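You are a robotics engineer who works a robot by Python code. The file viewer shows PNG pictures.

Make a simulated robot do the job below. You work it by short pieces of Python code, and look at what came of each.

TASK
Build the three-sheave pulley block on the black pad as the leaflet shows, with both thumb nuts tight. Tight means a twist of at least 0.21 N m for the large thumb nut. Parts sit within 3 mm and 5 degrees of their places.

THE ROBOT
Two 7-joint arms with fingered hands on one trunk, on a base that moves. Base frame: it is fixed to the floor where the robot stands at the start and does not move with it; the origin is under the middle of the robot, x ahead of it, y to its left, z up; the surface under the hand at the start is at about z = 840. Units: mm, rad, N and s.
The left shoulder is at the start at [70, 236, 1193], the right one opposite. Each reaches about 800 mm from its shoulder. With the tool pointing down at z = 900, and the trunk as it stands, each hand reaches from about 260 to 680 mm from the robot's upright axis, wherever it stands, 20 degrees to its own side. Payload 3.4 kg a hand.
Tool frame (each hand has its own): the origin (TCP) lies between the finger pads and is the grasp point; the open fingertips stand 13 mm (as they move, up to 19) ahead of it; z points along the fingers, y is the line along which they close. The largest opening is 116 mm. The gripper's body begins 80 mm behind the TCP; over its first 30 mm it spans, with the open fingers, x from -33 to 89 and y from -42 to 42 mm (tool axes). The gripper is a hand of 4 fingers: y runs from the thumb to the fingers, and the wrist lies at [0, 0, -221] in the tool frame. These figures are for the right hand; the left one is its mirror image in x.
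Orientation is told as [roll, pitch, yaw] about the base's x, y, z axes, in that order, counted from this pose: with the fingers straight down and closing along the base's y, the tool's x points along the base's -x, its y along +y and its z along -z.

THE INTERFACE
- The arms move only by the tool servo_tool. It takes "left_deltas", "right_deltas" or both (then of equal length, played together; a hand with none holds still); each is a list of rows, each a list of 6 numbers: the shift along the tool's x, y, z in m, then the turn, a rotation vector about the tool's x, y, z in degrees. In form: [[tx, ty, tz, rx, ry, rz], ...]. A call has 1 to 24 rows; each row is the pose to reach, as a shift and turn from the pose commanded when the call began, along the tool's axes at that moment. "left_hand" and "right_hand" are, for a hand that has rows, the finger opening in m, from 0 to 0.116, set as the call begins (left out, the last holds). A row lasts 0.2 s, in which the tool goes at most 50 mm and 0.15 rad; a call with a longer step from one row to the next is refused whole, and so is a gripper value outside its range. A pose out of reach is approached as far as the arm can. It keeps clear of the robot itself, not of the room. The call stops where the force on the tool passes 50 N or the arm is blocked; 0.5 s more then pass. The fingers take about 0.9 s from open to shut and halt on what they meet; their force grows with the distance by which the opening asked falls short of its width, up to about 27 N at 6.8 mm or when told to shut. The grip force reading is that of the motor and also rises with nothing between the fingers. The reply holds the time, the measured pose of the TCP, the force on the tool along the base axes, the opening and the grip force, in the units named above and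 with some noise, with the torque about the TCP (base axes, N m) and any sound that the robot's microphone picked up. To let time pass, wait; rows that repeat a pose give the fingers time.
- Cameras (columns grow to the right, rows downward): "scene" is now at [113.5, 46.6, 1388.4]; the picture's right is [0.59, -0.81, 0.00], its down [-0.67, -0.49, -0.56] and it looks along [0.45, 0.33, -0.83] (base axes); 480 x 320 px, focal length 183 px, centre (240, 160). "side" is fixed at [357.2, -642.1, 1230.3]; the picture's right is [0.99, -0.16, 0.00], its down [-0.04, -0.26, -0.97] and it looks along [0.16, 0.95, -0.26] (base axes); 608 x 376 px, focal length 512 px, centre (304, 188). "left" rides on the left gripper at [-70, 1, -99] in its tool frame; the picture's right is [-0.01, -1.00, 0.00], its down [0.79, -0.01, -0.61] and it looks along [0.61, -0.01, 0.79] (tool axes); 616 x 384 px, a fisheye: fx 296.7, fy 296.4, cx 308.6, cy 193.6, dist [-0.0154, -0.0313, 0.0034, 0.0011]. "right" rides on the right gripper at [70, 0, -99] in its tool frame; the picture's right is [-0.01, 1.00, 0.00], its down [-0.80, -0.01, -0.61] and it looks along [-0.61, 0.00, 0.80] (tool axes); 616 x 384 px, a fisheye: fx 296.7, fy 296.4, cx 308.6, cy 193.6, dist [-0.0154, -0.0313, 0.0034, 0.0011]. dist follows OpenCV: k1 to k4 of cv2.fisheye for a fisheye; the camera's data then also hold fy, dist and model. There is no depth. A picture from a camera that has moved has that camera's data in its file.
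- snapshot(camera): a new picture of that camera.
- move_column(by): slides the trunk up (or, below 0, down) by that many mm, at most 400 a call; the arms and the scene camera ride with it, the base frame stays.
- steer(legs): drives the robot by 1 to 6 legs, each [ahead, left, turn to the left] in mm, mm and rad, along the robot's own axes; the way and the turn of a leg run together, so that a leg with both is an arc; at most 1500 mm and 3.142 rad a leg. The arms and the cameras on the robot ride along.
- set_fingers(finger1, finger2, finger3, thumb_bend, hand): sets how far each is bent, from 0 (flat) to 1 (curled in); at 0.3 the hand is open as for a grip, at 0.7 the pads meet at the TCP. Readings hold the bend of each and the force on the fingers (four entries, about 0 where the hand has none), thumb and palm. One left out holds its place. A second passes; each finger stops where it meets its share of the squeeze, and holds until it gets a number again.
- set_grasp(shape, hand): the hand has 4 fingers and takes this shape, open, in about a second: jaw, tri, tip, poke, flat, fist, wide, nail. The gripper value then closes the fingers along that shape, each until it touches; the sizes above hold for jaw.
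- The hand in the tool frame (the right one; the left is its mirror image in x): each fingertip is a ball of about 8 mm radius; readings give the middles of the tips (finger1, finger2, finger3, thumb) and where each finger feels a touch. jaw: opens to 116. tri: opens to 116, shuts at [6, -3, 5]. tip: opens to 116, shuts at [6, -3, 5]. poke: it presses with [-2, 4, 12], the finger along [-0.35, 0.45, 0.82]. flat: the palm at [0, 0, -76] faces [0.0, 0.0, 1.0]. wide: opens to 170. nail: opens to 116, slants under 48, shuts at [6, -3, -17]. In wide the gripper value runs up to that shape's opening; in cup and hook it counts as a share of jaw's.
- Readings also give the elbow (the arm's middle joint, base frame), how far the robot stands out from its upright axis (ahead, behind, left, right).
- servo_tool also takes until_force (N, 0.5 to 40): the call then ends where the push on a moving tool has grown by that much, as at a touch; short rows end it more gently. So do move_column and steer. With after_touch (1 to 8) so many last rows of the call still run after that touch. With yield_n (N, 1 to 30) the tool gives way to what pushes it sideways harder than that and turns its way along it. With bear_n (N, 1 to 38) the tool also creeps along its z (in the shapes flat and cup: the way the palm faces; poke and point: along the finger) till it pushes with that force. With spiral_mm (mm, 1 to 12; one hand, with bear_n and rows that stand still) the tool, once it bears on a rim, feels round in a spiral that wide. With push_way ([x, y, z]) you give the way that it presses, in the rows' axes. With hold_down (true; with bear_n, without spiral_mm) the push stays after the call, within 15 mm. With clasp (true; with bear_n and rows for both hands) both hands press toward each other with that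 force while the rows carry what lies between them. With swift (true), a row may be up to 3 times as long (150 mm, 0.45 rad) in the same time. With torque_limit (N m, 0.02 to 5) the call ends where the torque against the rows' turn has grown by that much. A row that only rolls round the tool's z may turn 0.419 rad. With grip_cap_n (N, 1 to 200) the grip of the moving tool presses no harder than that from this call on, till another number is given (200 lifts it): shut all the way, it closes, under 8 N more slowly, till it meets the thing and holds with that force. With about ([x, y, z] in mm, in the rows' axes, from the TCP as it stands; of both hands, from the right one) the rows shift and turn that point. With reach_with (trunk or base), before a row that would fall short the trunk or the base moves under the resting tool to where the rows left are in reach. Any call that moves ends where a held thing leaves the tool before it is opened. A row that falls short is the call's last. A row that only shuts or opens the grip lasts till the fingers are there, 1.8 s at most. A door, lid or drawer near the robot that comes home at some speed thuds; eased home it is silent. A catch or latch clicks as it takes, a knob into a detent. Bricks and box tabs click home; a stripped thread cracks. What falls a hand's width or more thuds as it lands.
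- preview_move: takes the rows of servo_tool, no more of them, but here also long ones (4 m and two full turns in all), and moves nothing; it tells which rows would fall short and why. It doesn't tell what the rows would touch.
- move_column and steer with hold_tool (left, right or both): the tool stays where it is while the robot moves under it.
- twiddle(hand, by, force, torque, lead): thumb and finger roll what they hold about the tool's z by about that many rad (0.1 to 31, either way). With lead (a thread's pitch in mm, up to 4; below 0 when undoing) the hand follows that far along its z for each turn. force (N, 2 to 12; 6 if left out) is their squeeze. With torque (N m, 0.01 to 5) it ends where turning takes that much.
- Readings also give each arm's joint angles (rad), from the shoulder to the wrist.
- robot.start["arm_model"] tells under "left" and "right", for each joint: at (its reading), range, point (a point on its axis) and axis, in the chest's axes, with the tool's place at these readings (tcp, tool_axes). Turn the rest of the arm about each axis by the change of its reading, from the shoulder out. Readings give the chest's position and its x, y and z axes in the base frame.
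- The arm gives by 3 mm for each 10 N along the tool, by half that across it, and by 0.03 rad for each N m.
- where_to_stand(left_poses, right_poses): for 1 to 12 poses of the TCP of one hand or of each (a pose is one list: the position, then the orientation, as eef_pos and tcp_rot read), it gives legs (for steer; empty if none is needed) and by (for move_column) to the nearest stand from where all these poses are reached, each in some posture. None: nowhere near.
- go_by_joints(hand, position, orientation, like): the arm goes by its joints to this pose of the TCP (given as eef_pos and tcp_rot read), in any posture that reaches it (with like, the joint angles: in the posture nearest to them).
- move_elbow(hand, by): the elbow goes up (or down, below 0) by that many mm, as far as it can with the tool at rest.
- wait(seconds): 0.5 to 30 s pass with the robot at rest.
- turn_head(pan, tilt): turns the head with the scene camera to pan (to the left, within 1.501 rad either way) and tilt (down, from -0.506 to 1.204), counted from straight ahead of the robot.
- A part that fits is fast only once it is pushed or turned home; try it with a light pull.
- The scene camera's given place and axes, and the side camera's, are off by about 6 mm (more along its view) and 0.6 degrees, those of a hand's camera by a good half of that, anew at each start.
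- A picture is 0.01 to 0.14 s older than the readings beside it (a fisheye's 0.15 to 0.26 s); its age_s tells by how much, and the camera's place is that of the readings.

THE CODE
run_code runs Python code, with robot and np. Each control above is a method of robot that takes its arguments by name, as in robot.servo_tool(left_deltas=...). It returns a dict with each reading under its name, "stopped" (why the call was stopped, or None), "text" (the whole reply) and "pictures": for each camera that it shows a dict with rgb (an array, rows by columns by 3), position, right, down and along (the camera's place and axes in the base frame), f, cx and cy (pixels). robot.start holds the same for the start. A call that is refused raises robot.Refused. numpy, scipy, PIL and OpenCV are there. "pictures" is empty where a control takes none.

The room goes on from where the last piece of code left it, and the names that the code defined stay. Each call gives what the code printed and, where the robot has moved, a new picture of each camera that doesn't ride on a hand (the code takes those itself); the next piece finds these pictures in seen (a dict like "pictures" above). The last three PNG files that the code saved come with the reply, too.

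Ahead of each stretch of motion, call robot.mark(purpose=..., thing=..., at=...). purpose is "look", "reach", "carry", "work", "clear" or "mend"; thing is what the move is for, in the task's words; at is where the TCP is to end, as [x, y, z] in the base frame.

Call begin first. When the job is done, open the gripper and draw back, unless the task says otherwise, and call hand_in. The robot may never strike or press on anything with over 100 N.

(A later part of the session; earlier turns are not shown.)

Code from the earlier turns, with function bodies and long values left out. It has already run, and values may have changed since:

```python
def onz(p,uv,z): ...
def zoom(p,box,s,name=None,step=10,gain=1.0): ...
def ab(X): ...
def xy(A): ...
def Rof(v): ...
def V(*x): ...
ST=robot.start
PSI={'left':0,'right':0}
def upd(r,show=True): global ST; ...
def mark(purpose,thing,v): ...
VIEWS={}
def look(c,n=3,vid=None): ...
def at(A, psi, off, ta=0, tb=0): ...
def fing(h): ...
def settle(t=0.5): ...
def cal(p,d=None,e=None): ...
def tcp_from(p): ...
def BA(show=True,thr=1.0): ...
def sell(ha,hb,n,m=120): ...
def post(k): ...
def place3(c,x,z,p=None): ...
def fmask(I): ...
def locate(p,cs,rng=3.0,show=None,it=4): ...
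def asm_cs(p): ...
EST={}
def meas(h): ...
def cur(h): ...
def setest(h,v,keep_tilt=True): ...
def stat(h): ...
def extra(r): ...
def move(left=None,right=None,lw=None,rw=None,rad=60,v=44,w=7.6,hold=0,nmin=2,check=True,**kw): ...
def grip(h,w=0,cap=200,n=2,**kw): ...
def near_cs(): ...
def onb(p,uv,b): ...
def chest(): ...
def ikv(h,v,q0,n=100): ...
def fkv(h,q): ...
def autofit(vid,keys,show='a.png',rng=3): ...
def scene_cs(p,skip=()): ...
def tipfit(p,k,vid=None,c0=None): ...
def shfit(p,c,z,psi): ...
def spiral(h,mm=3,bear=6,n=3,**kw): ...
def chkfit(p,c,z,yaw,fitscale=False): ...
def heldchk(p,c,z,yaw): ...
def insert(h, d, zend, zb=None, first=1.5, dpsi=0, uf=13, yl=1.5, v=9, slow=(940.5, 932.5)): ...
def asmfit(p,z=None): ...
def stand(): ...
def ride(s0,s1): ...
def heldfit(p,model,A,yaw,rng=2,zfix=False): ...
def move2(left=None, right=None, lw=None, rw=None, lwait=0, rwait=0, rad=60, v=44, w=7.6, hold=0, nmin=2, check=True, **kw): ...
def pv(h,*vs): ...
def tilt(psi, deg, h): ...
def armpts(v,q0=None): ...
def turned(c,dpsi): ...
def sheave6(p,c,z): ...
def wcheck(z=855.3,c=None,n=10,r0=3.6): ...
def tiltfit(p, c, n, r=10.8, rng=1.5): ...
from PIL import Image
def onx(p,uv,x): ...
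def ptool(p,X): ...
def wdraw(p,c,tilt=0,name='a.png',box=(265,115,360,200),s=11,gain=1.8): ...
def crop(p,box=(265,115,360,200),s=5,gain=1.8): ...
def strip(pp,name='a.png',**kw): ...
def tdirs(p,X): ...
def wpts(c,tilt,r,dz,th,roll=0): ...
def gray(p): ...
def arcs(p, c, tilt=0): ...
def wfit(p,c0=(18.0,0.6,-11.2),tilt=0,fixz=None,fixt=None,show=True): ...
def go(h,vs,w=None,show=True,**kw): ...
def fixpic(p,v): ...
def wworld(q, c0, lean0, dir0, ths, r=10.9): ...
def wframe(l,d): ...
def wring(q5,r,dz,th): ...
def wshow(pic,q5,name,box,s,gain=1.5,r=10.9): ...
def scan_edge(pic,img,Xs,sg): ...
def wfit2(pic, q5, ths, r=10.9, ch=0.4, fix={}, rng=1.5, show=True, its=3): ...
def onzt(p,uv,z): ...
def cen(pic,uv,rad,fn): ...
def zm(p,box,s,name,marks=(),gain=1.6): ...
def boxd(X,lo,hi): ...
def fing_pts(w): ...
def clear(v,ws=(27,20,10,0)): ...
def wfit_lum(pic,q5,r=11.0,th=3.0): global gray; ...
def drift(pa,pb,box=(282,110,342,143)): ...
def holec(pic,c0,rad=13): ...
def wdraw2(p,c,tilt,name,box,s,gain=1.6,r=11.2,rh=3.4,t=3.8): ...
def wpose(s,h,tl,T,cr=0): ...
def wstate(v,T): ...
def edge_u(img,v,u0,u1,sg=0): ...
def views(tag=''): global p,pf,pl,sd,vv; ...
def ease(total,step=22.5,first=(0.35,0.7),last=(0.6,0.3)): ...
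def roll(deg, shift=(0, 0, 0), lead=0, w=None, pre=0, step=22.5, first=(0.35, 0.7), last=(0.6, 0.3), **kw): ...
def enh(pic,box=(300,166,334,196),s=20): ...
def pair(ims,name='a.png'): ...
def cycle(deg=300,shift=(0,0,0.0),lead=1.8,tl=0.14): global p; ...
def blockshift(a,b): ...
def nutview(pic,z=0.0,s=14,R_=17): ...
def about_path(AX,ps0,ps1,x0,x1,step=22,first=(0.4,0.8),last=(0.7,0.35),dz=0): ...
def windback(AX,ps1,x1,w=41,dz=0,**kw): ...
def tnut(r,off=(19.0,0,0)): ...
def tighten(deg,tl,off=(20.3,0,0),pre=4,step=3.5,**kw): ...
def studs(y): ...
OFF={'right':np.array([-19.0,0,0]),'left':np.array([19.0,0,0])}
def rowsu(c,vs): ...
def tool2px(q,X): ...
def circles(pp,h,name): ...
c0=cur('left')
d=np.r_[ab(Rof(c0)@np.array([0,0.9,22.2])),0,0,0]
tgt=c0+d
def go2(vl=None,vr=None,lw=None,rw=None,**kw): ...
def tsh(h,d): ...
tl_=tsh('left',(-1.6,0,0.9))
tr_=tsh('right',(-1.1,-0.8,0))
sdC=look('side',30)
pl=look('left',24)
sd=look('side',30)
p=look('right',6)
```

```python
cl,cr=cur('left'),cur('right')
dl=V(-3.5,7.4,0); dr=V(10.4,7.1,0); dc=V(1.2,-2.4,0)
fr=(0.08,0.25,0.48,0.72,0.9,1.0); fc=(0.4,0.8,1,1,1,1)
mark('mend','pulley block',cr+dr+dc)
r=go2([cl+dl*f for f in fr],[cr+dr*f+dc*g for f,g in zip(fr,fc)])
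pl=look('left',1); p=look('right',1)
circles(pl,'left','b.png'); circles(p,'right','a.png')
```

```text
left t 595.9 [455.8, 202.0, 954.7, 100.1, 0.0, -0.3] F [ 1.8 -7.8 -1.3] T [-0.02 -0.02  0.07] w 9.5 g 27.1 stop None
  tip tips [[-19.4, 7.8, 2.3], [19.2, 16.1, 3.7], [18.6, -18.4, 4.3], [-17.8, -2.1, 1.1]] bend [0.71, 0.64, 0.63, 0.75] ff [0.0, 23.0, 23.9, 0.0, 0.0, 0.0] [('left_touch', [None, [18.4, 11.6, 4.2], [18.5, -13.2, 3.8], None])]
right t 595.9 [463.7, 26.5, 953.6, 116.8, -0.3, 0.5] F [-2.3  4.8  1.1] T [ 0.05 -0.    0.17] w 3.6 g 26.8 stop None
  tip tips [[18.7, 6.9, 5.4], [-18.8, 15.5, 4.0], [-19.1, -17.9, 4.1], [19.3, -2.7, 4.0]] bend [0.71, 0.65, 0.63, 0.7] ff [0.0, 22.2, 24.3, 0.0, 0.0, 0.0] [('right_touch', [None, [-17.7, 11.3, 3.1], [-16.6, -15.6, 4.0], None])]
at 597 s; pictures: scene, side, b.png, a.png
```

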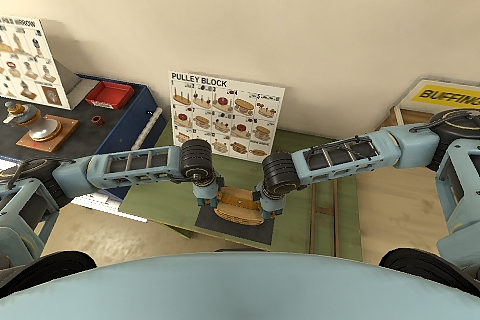

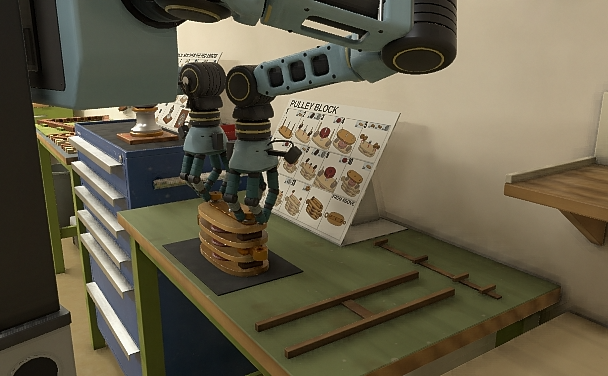

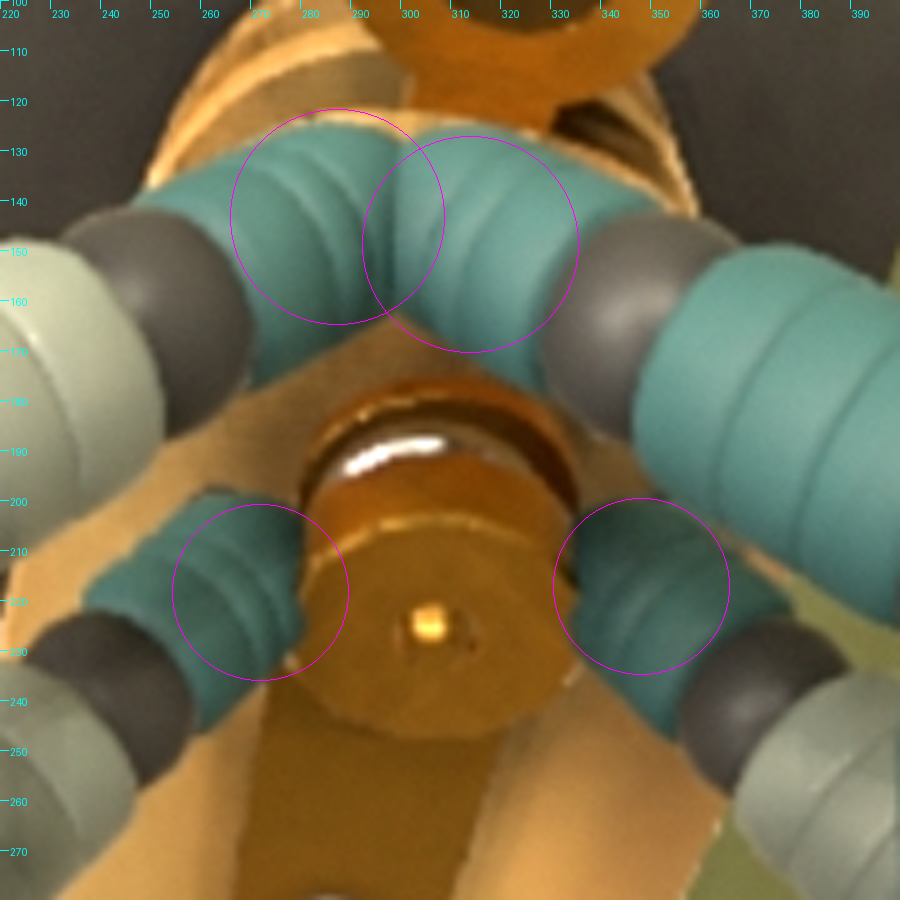

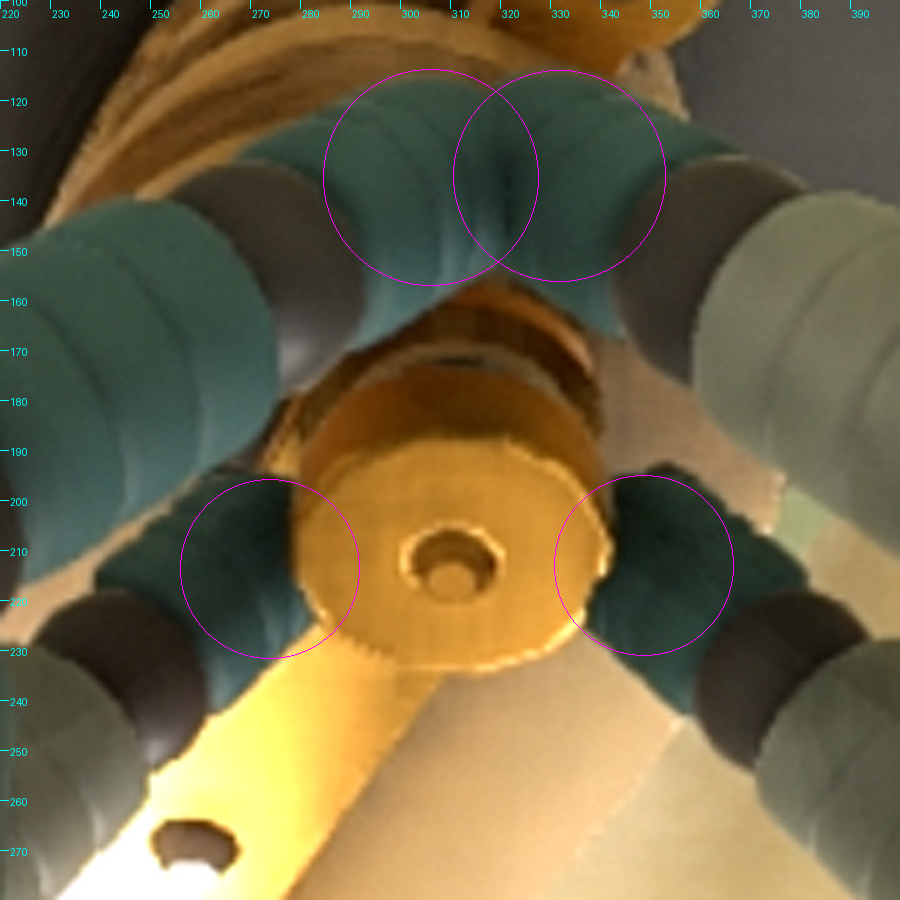

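```python
cl,cr=cur('left'),cur('right')
tl_=tsh('left',(3.3,0,0.3)); tr_=tsh('right',(3.2,-0.6,0))
mark('mend','thumb nut',tr_)
r=go2([cl,cl+(tl_-cl)*0.5,tl_],[cr,cr+(tr_-cr)*0.5,tr_],lw=35,rw=35)
pl=look('left',16); p=look('right',16); sd=look('side',20)
circles(pl,'left','b.png'); circles(p,'right','a.png')
A_=zoom(VIEWS['side0'],(185,200,285,290),7,gain=1.4); B_=zoom(sd,(185,200,285,290),7,gain=1.4)
o=Image.new('RGB',(A_.width*2,A_.height)); o.paste(A_,(0,0)); o.paste(B_,(A_.width,0)); o.save('c.png')
```

```text
left t 599.6 [453.7, 201.0, 953.5, 100.1, -0.1, -0.3] F [-0.1  0.5  0.2] T [-0.01 -0.03 -0.02] w 33.8 g 0.1 stop None
  tip tips [[-19.0, 25.5, 5.1], [18.9, 26.0, 4.9], [18.6, -26.1, 5.5], [-18.2, -25.0, 4.6]] bend [0.58, 0.58, 0.58, 0.59] ff [0.0, 0.0, 0.1, 0.0, 0.0, 0.0] []
right t 599.6 [467.3, 23.1, 953.5, 116.2, -0.2, 0.3] F [ 0.1 -0.4  0. ] T [-0.03 -0.02  0.  ] w 35.4 g 0.1 stop None
  tip tips [[19.1, 24.9, 5.7], [-18.8, 25.8, 4.3], [-19.3, -25.3, 6.1], [19.1, -26.4, 5.3]] bend [0.58, 0.58, 0.58, 0.58] ff [0.0, 0.1, 0.0, 0.1, 0.0, 0.0] []
at 600 s; pictures: scene, side, b.png, a.png, c.png
```

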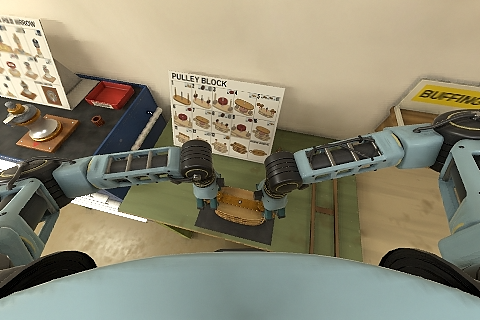

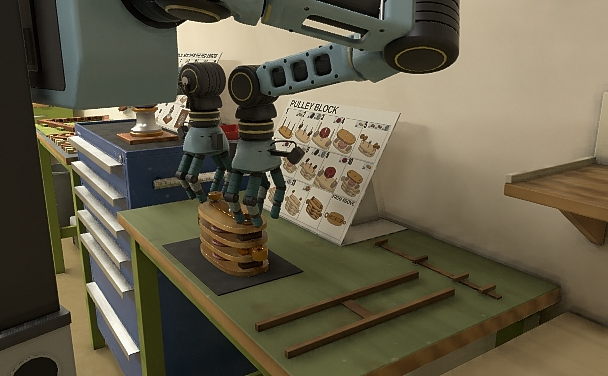

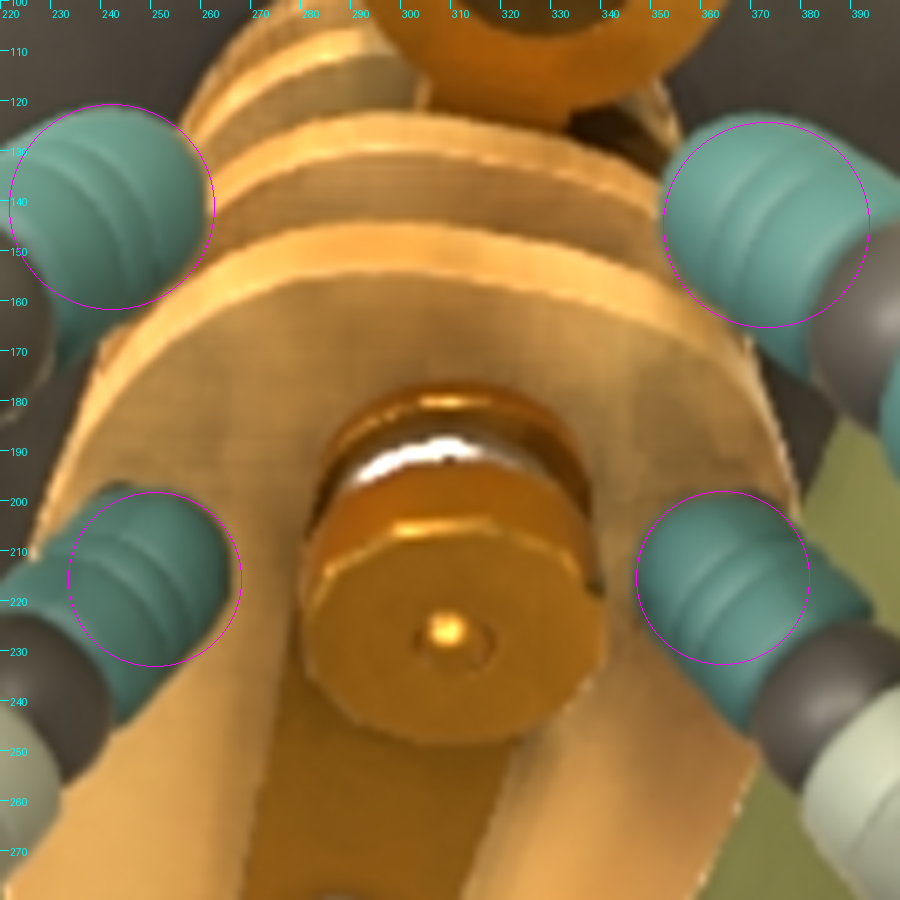

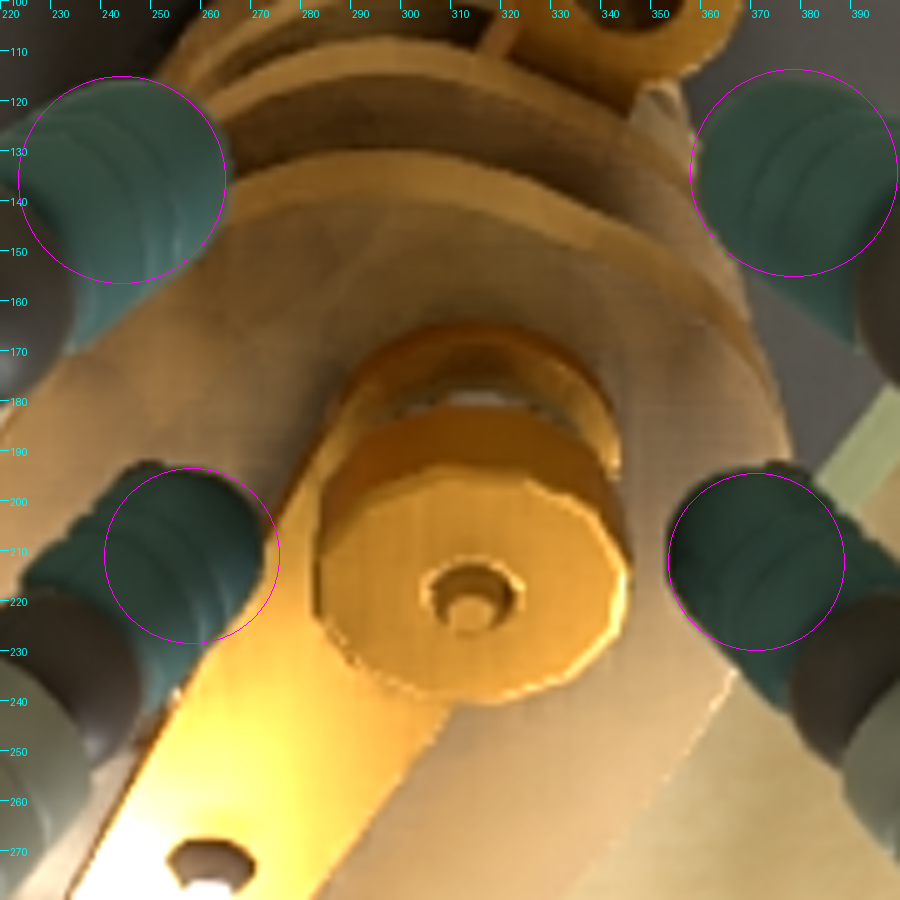

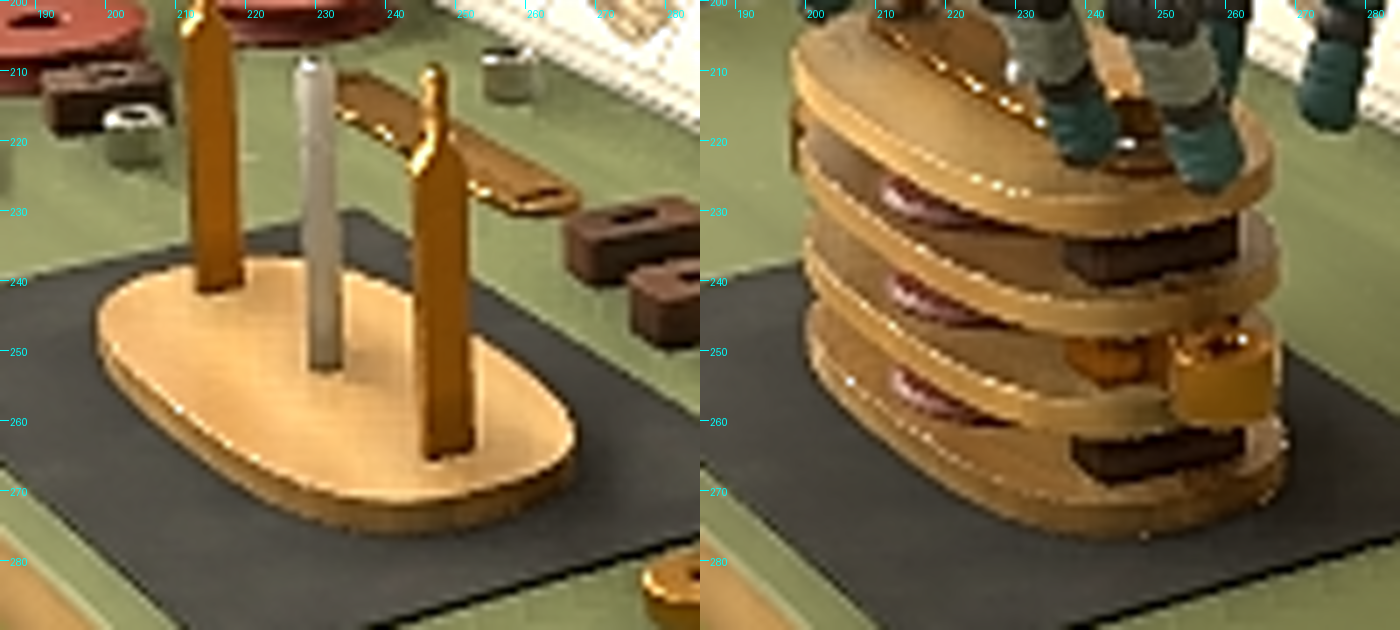

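```python
for h,pp,uv in (('right',p,(314.3,217.8)),('left',pl,(310.5,227.0))):
    q=cal(pp); m=meas(h); print(h,onzt(q,uv,m[2]-954.8).round(2),ab(onz(q,uv,954.8)).round(1),m.round(1))
tl_=tsh('left',(2.0,-1.5,-0.6)); tr_=tsh('right',(1.6,0.4,-0.6))
mark('reach','thumb nut',tr_)
r=go2([tl_]*10,[tr_]*10,lw=0,rw=0,grip_cap_n=200)
def tn(h,r=None):
    r=ST if r is None else r
    c=cur(h); rr=Rof(c)@OFF[h]/1000; F=np.array(r.get(h+'_mean force',r[h+'_ft_force']))
    return round(float((np.array(r[h+'_ft_torque'])-np.cross(rr,np.array(r[h+'_ft_force'])))[2]),3)
print(tn('left'),tn('right'))
pl=look('left',1); p=look('right',1)
circles(pl,'left','b.png'); circles(p,'right','a.png')
```

```text
right [-17.     0.31  -1.27] [458.6  38.3 954.8] [467.3  23.1 953.5 116.2  -0.2   0.3]
left [19.72 -1.46 -1.34] [459.5 182.7 954.8] [453.7 201.  953.5 100.1  -0.1  -0.3]
left t 601.9 [455.7, 198.4, 955.7, 100.0, -0.1, -0.3] F [ 0.2  0.3 -0.5] T [ 0.01  0.   -0.02] w 3.9 g 27.0 stop None
  tip tips [[-18.1, 6.7, 4.2], [19.1, 16.4, 3.8], [19.1, -17.6, 4.0], [-17.6, -1.5, 3.7]] bend [0.7, 0.64, 0.63, 0.7] ff [0.0, 23.4, 23.4, 0.0, 0.1, 0.0] [('left_touch', [None, [19.7, 12.7, 3.4], [18.4, -13.0, 3.8], None])]
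right t 601.9 [466.2, 20.6, 953.3, 116.0, -0.2, 0.3] F [ 0.3 -0.1 -0.2] T [-0.04 -0.05 -0.12] w 5.6 g 26.9 stop None
  tip tips [[18.7, 5.6, 3.5], [-18.6, 19.0, 4.6], [-18.9, -16.6, 4.0], [18.9, -4.0, 4.2]] bend [0.71, 0.63, 0.64, 0.71] ff [0.1, 23.0, 23.4, 0.0, 0.0, 0.0] [('right_touch', [None, [-17.7, 14.0, 3.2], [-19.0, -13.2, 4.2], None])]
-0.004 -0.105
at 602 s; pictures: scene, side, b.png, a.png
```

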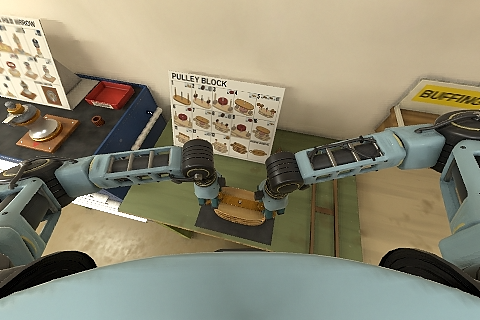

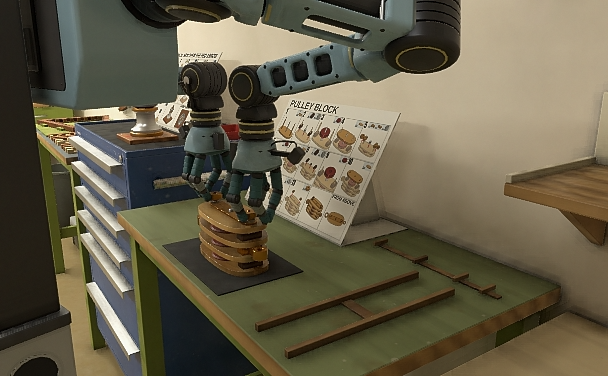

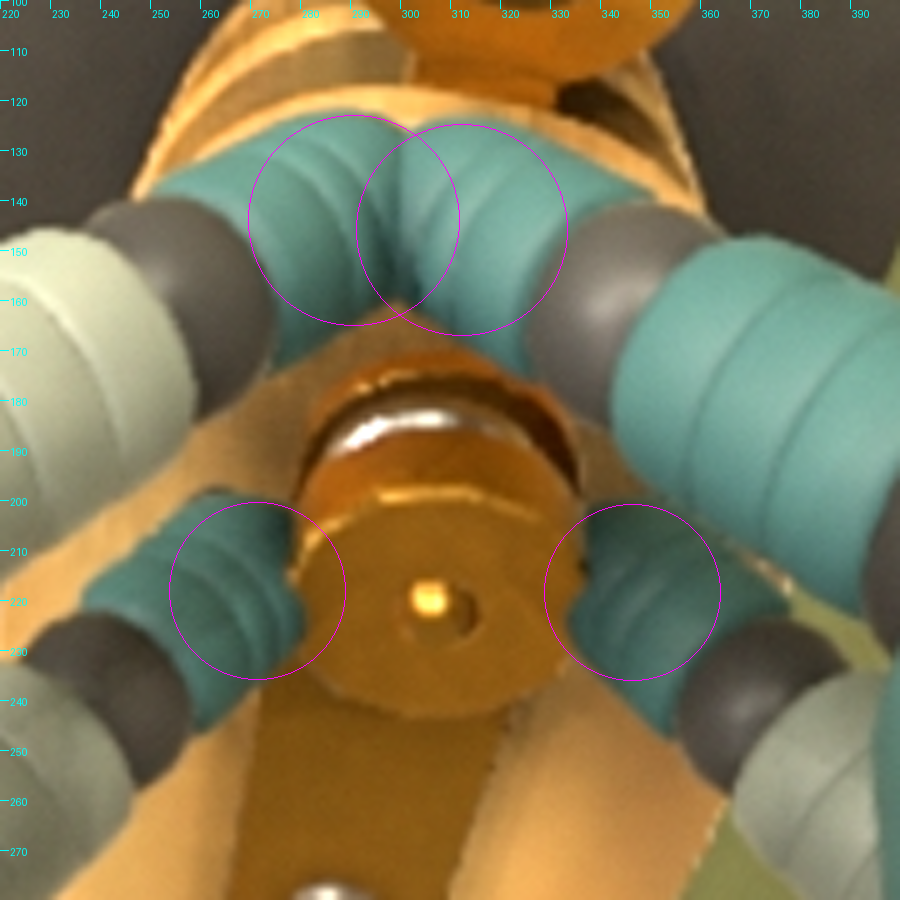

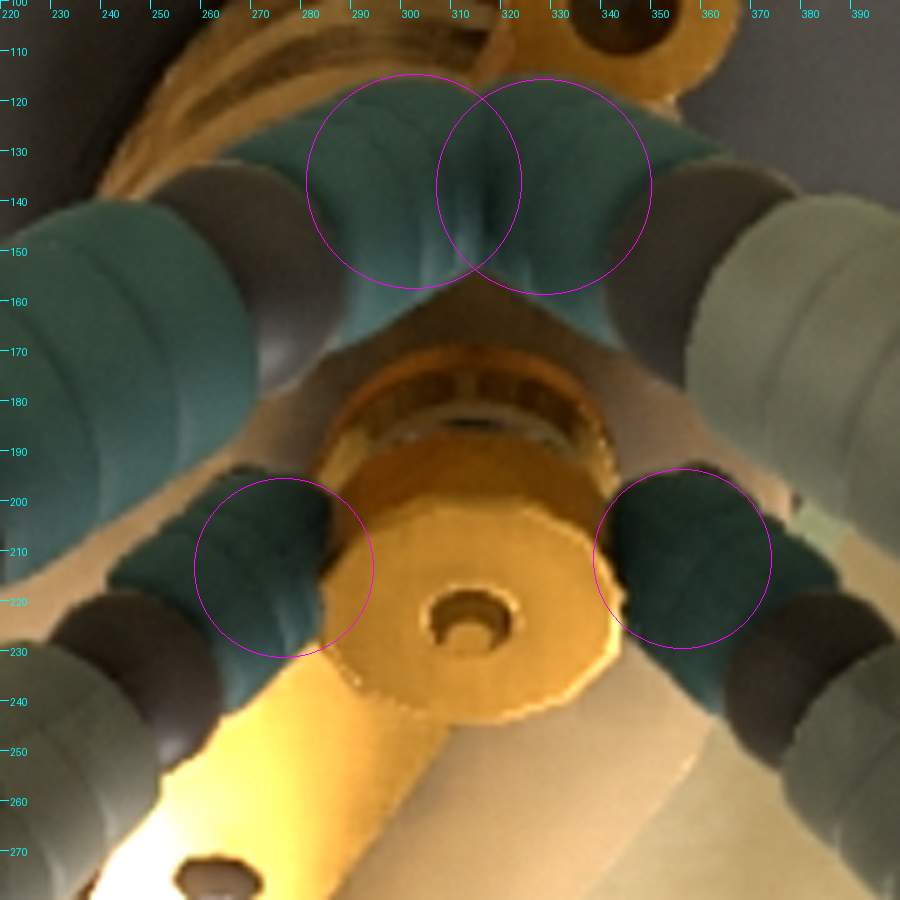

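```python
def twist(h,deg,tl,shift=(0,0,0),step=3.5):
    o='left' if h=='right' else 'right'; c=cur(h); co=cur(o); sh=np.array(shift,float)
    AX=ab(xy(c[:3])+Rof(c)@OFF[h]); an=ease(deg,step,(0.6,),(0.8,))
    vs={h:[at(AX+sh*a/deg,c[3]-a,OFF[h]) for a in an], o:([co+np.r_[sh*a/deg,0,0,0] for a in an] if sh.any() else None)}
    mark('work','thumb nut',vs[h][-1]); y0=meas0[h]=ST[h+'_tcp_rot'][2]
    r=go2(vs['left'],vs['right'],torque_limit=tl)
    dy=np.degrees((y0-r[h+'_tcp_rot'][2]+np.pi)%(2*np.pi)-np.pi)
    if r['stopped']:
        f=dy/deg; EST[h]=at(AX+sh*f,c[3]-dy,OFF[h]); PSI[h]=c[3]-dy; EST[o]=co+np.r_[sh*f,0,0,0]
    print('turned',round(dy,1),'T nut: left',tn('left'),'right',tn('right'))
    return r
meas0={}
pR0=p; pL0=pl
r=twist('right',30,0.44,shift=(-1.0,3.0,0))
pl=look('left',1); p=look('right',1)
circles(pl,'left','b.png'); circles(p,'right','a.png')
```

```text
STOPPED stopped in row 10 (right hand): the torque grew by the amount asked; the commanded pose is now the measured one
left t 605.6 [456.1, 202.1, 953.9, 100.0, -0.0, -0.3] F [0.7 0.8 0. ] T [-0.02 -0.02 -0.04] w 3.9 g 26.9 stop stopped in row 10 (right hand): the torque grew by the amount asked; the commanded pose is now the measured one
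  tip tips [[-18.1, 6.7, 4.2], [19.1, 16.4, 3.8], [19.1, -17.6, 4.0], [-17.6, -1.5, 3.7]] bend [0.7, 0.64, 0.63, 0.7] ff [0.0, 24.2, 25.5, 0.0, 0.0, 0.1] [('left_touch', [None, [19.3, 14.0, 4.1], [17.9, -13.0, 3.7], None])]
right t 605.6 [456.5, 22.3, 954.0, 89.1, -0.3, 0.0] F [-0.6 -0.5  0. ] T [0.04 0.01 0.31] w 5.5 g 26.9 stop stopped in row 10 (right hand): the torque grew by the amount asked; the commanded pose is now the measured one
  tip tips [[18.7, 5.6, 3.5], [-19.0, 17.3, 4.0], [-18.9, -16.6, 4.0], [18.9, -4.0, 4.2]] bend [0.71, 0.63, 0.64, 0.71] ff [0.1, 27.1, 25.6, 0.0, 0.0, 0.0] [('right_touch', [None, [-18.9, 13.4, 3.6], [-17.6, -13.6, 3.7], None])]
['stopped in row 10 (right hand): the torque grew by the amount asked; the commanded pose is now the measured one']
turned 26.9 T nut: left -0.056 right 0.299
at 606 s; pictures: scene, side, b.png, a.png
```

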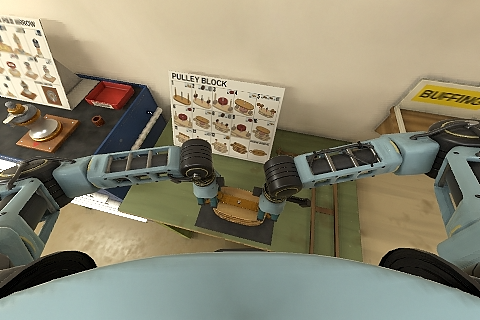

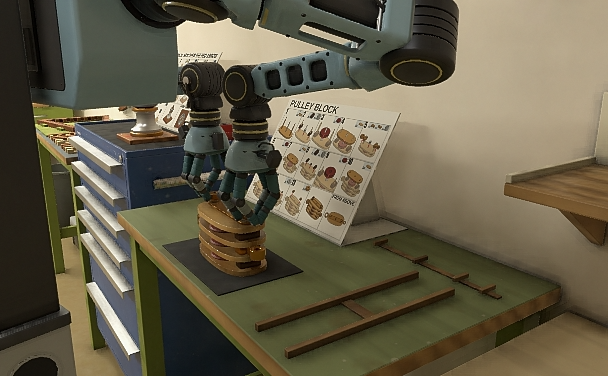

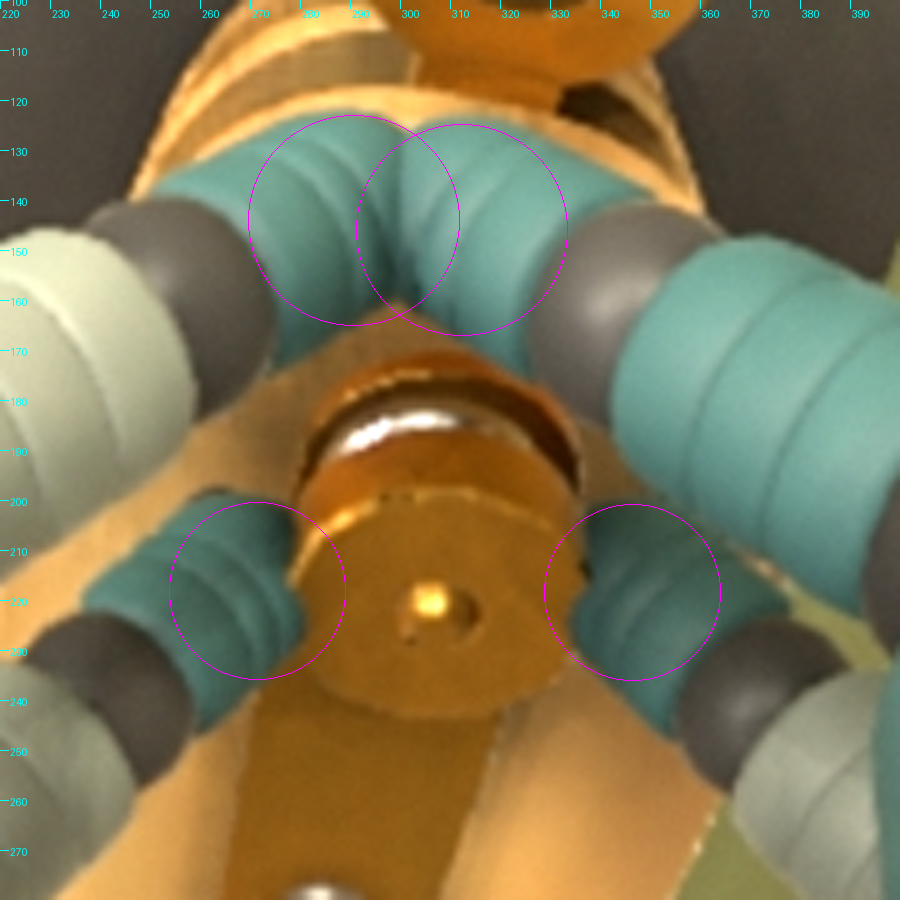

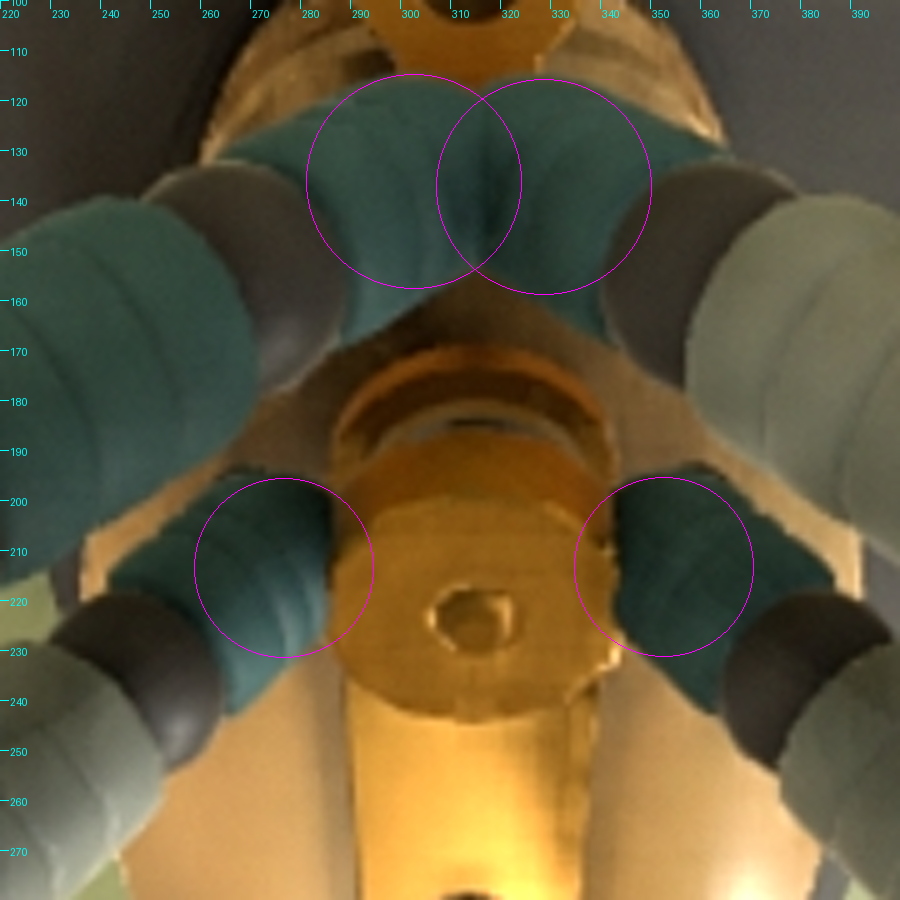

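```python
r=twist('left',30,0.37)
pl=look('left',1); p=look('right',1)
circles(pl,'left','b.png'); circles(p,'right','a.png')
```

```text
STOPPED stopped in row 8 (left hand): the torque grew by the amount asked; the commanded pose is now the measured one
left t 608.3 [464.2, 201.6, 953.6, 81.7, -0.0, -0.4] F [ 3.1 -0.3  1.4] T [-0.02 -0.01  0.29] w 3.9 g 27.0 stop stopped in row 8 (left hand): the torque grew by the amount asked; the commanded pose is now the measured one
  tip tips [[-18.1, 6.7, 4.2], [19.1, 16.4, 3.8], [19.1, -17.6, 4.0], [-17.6, -1.5, 3.7]] bend [0.7, 0.64, 0.63, 0.7] ff [0.0, 24.8, 26.8, 0.0, 0.0, 0.0] [('left_touch', [None, [18.0, 13.2, 4.4], [18.4, -14.1, 3.7], None])]
right t 608.3 [455.7, 21.5, 953.4, 89.4, -0.4, 0.1] F [-1.7 -0.4  0.8] T [-0.01 -0.    0.2 ] w 5.6 g 27.0 stop stopped in row 8 (left hand): the torque grew by the amount asked; the commanded pose is now the measured one
  tip tips [[18.7, 5.6, 3.5], [-19.0, 17.3, 4.0], [-18.9, -16.6, 4.0], [18.9, -4.0, 4.2]] bend [0.71, 0.63, 0.64, 0.71] ff [0.0, 26.6, 24.5, 0.0, 0.0, 0.0] [('right_touch', [None, [-18.9, 14.4, 4.1], [-18.1, -13.0, 4.2], None])]
['stopped in row 8 (left hand): the torque grew by the amount asked; the commanded pose is now the measured one']
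turned 18.3 T nut: left 0.232 right 0.167
at 608 s; pictures: scene, side, b.png, a.png
```

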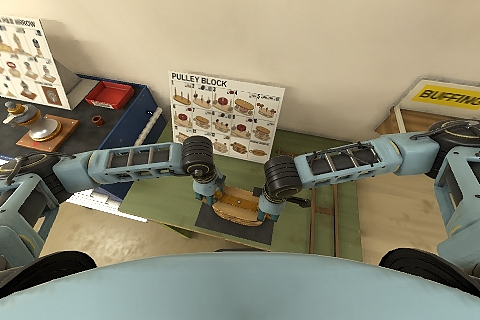

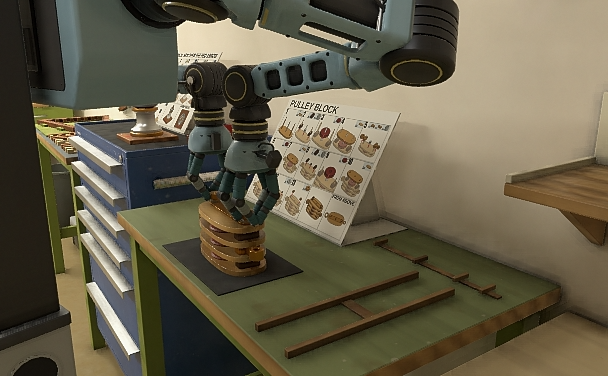

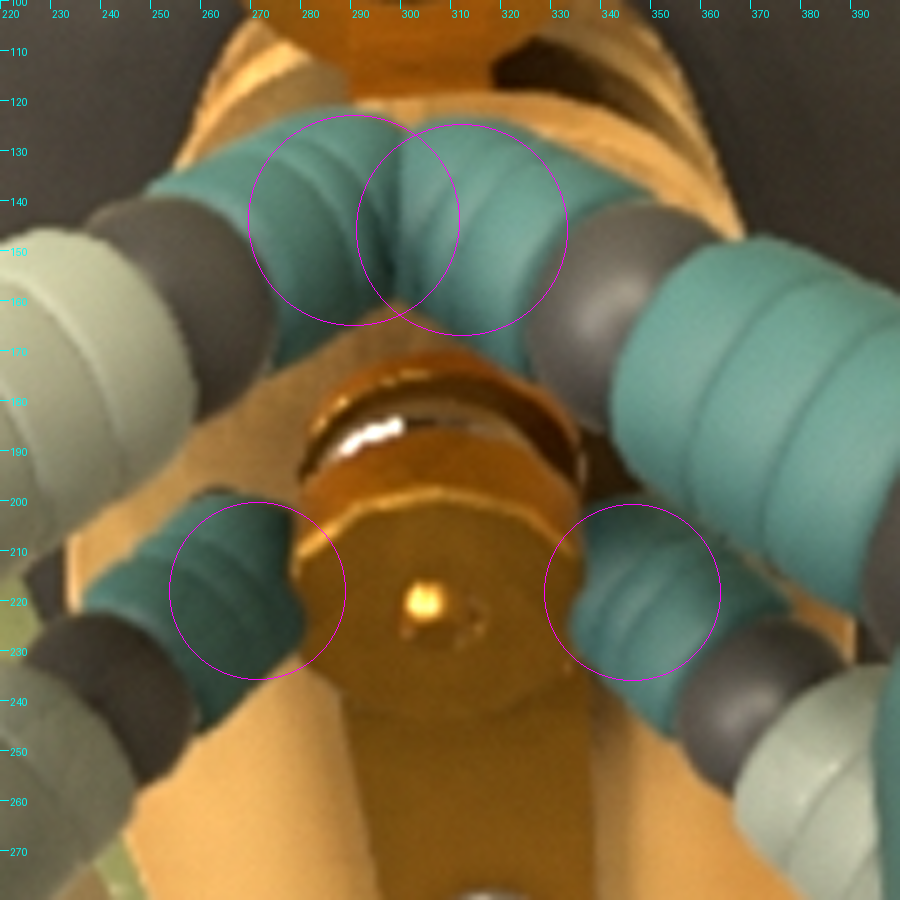

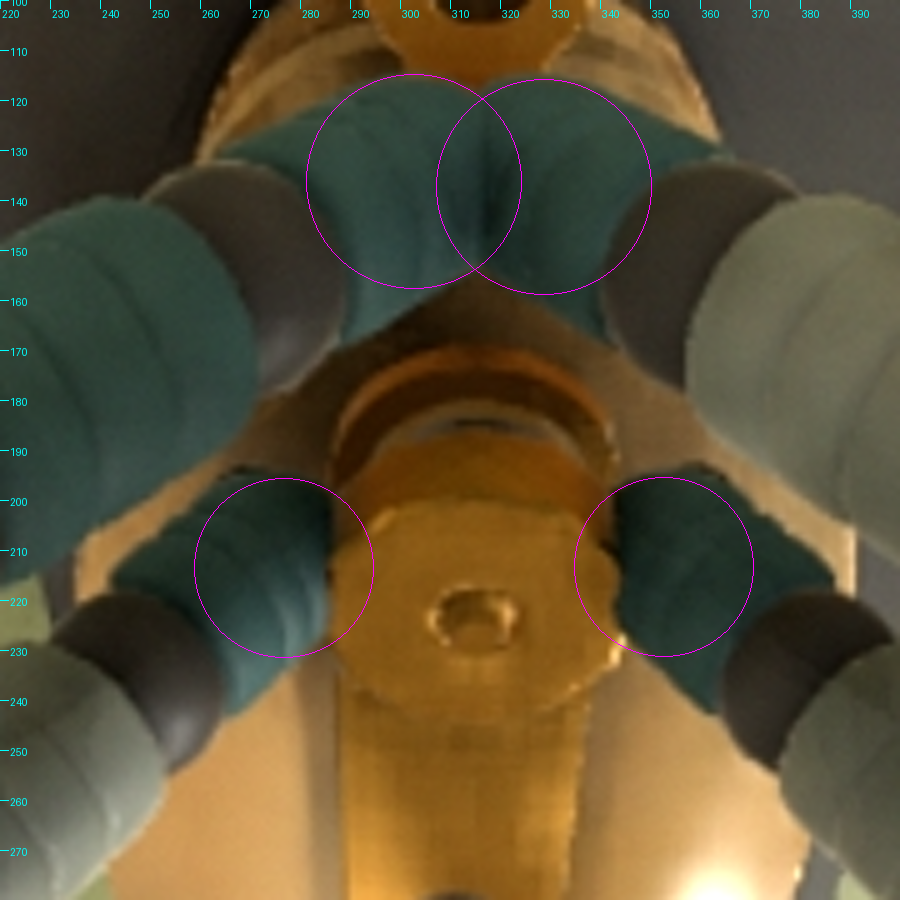

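```python
r=twist('left',11,0.2)
pl=look('left',1); p=look('right',1)
circles(pl,'left','b.png'); circles(p,'right','a.png')
```

```text
left t 609.8 [468.6, 201.6, 955.5, 71.3, -0.1, -0.3] F [ 4.   0.3 -0.9] T [ 0.01 -0.04  0.43] w 3.8 g 27.5 stop None
  tip tips [[-18.1, 6.7, 4.2], [19.1, 16.4, 3.8], [19.1, -17.6, 4.0], [-17.6, -1.5, 3.7]] bend [0.7, 0.64, 0.63, 0.7] ff [0.0, 24.9, 28.6, 0.0, 0.1, 0.0] [('left_touch', [None, [18.5, 13.0, 3.8], [19.2, -13.7, 4.1], None])]
right t 609.8 [455.4, 21.6, 953.4, 89.4, -0.4, 0.0] F [-3.4  0.9  0.4] T [0.01 0.05 0.24] w 5.6 g 26.3 stop None
  tip tips [[18.7, 5.6, 3.5], [-19.0, 17.3, 4.0], [-18.9, -16.6, 4.0], [18.9, -4.0, 4.2]] bend [0.71, 0.63, 0.64, 0.71] ff [0.1, 27.5, 24.0, 0.0, 0.0, 0.0] [('right_touch', [None, [-18.6, 13.6, 4.4], [-19.2, -12.4, 3.8], None])]
turned 10.4 T nut: left 0.36 right 0.175
at 610 s; pictures: scene, side, b.png, a.png
```

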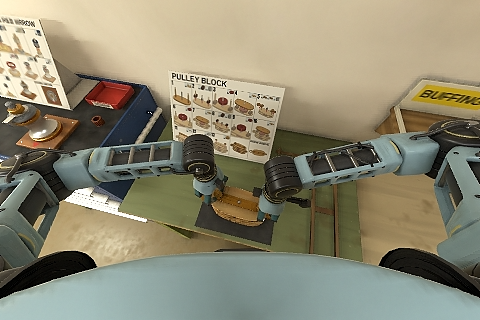

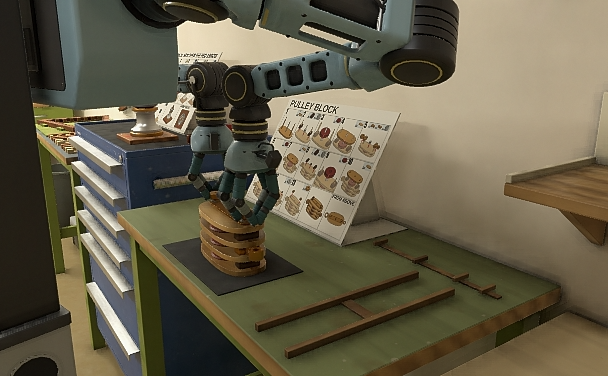

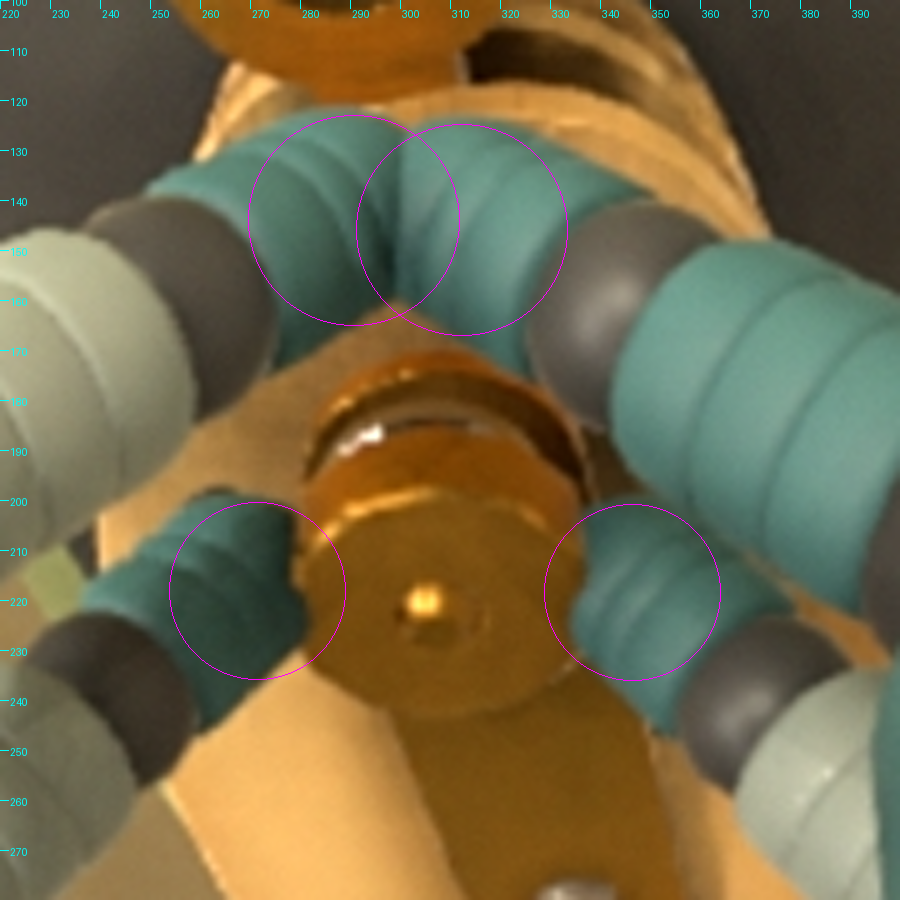

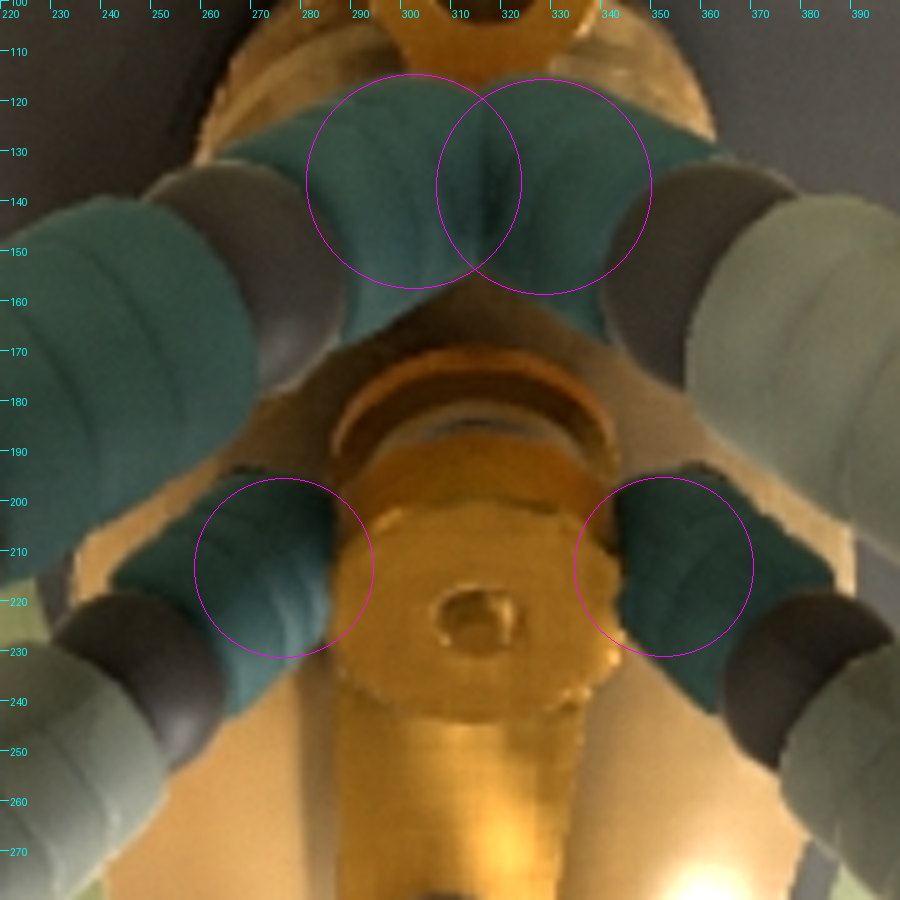

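```python
cl,cr=cur('left'),cur('right')
eL=V(455,345,1040,85); eR=V(450,-125,1040,90)
mark('clear','thumb nut',eR)
r=move2(left=[V(cl[0],cl[1],1005,cl[3]),eL],right=[V(cr[0],cr[1],1005,cr[3]),eR],lw=60,rw=60,lwait=2,rwait=2,rad=25)
pl=look('left',20); p=look('right',20); sd=look('side',40); sc=look('scene',30)
A_=zoom(VIEWS['side0'],(185,180,285,290),7,gain=1.4); B_=zoom(sd,(185,180,285,290),7,gain=1.4)
o=Image.new('RGB',(A_.width*2,A_.height)); o.paste(A_,(0,0)); o.paste(B_,(A_.width,0)); o.save('c.png')
zoom(p,(200,120,420,370),4,'a.png',gain=1.4); zoom(pl,(200,120,420,370),4,'b.png',gain=1.2)
```

```text
Traceback (most recent call last):
  File "code286", line 4, in <module>
    r=move2(left=[V(cl[0],cl[1],1005,cl[3]),eL],right=[V(cr[0],cr[1],1005,cr[3]),eR],lw=60,rw=60,lwait=2,rwait=2,rad=25)
  File "code89", line 11, in move2
    if 'fall short' in t: raise Exception(t)
                          ^^^^^^^^^^^^^^^^^^
Exception: right hand would fall short: row 6, 7, 8, 9 (row 6: joint 4 at its end (1 is at the shoulder); short by 37.0 mm and 0.0 rad; the last pose is in reach with the trunk moved by -250.0 mm; with reach_with the robot looks for a place from which the rows are in reach)
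left fingertips at the last pose, as now bent (base frame): [[258.0, 520.0, 1035.0], [261.0, 481.0, 1035.0], [294.0, 493.0, 1035.0], [266.0, 522.0, 1035.0]]
right fingertips at the last pose, as now bent (base frame): [[462.0, 54.0, 1035.0], [435.0, 84.0, 1035.0], [466.0, 98.0, 1035.0], [470.0, 58.0, 1036.0]]
at 610 s; pictures: scene, side
```

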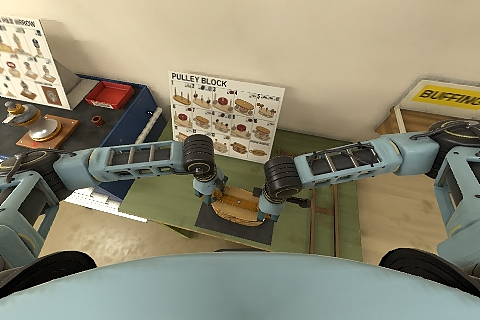

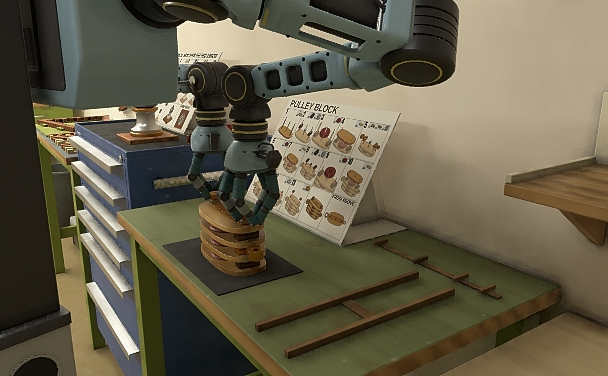

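```python
cl,cr=cur('left'),cur('right')
eL=V(455,345,1030,85); eR=V(535,-120,1015,100)
mark('clear','thumb nut',eR)
r=move2(left=[V(cl[0],cl[1],1000,cl[3]),eL],right=[V(cr[0],cr[1],1000,cr[3]),eR],lw=60,rw=60,lwait=2,rwait=2,rad=25)
pl=look('left',20); p=look('right',20); sd=look('side',40); sc=look('scene',30)
A_=zoom(VIEWS['side0'],(185,180,285,290),7,gain=1.4); B_=zoom(sd,(185,180,285,290),7,gain=1.4)
o=Image.new('RGB',(A_.width*2,A_.height)); o.paste(A_,(0,0)); o.paste(B_,(A_.width,0)); o.save('c.png')
zoom(p,(230,120,480,370),4,'a.png',gain=1.4); zoom(pl,(200,120,420,370),4,'b.png',gain=1.2)
```

```text
left t 613.6 [456.7, 345.3, 1029.6, 84.8, 0.2, -0.3] F [-0.5 -0.8 -0.2] T [ 0.    0.   -0.01] w 59.9 g 0.0 stop None
right t 613.6 [534.8, -122.0, 1012.9, 99.8, -0.6, 0.4] F [ 0.7 -0.6 -0.1] T [-0.04 -0.01  0.  ] w 60.4 g 0.1 stop None
at 614 s; pictures: scene, side, c.png, a.png, b.png
```

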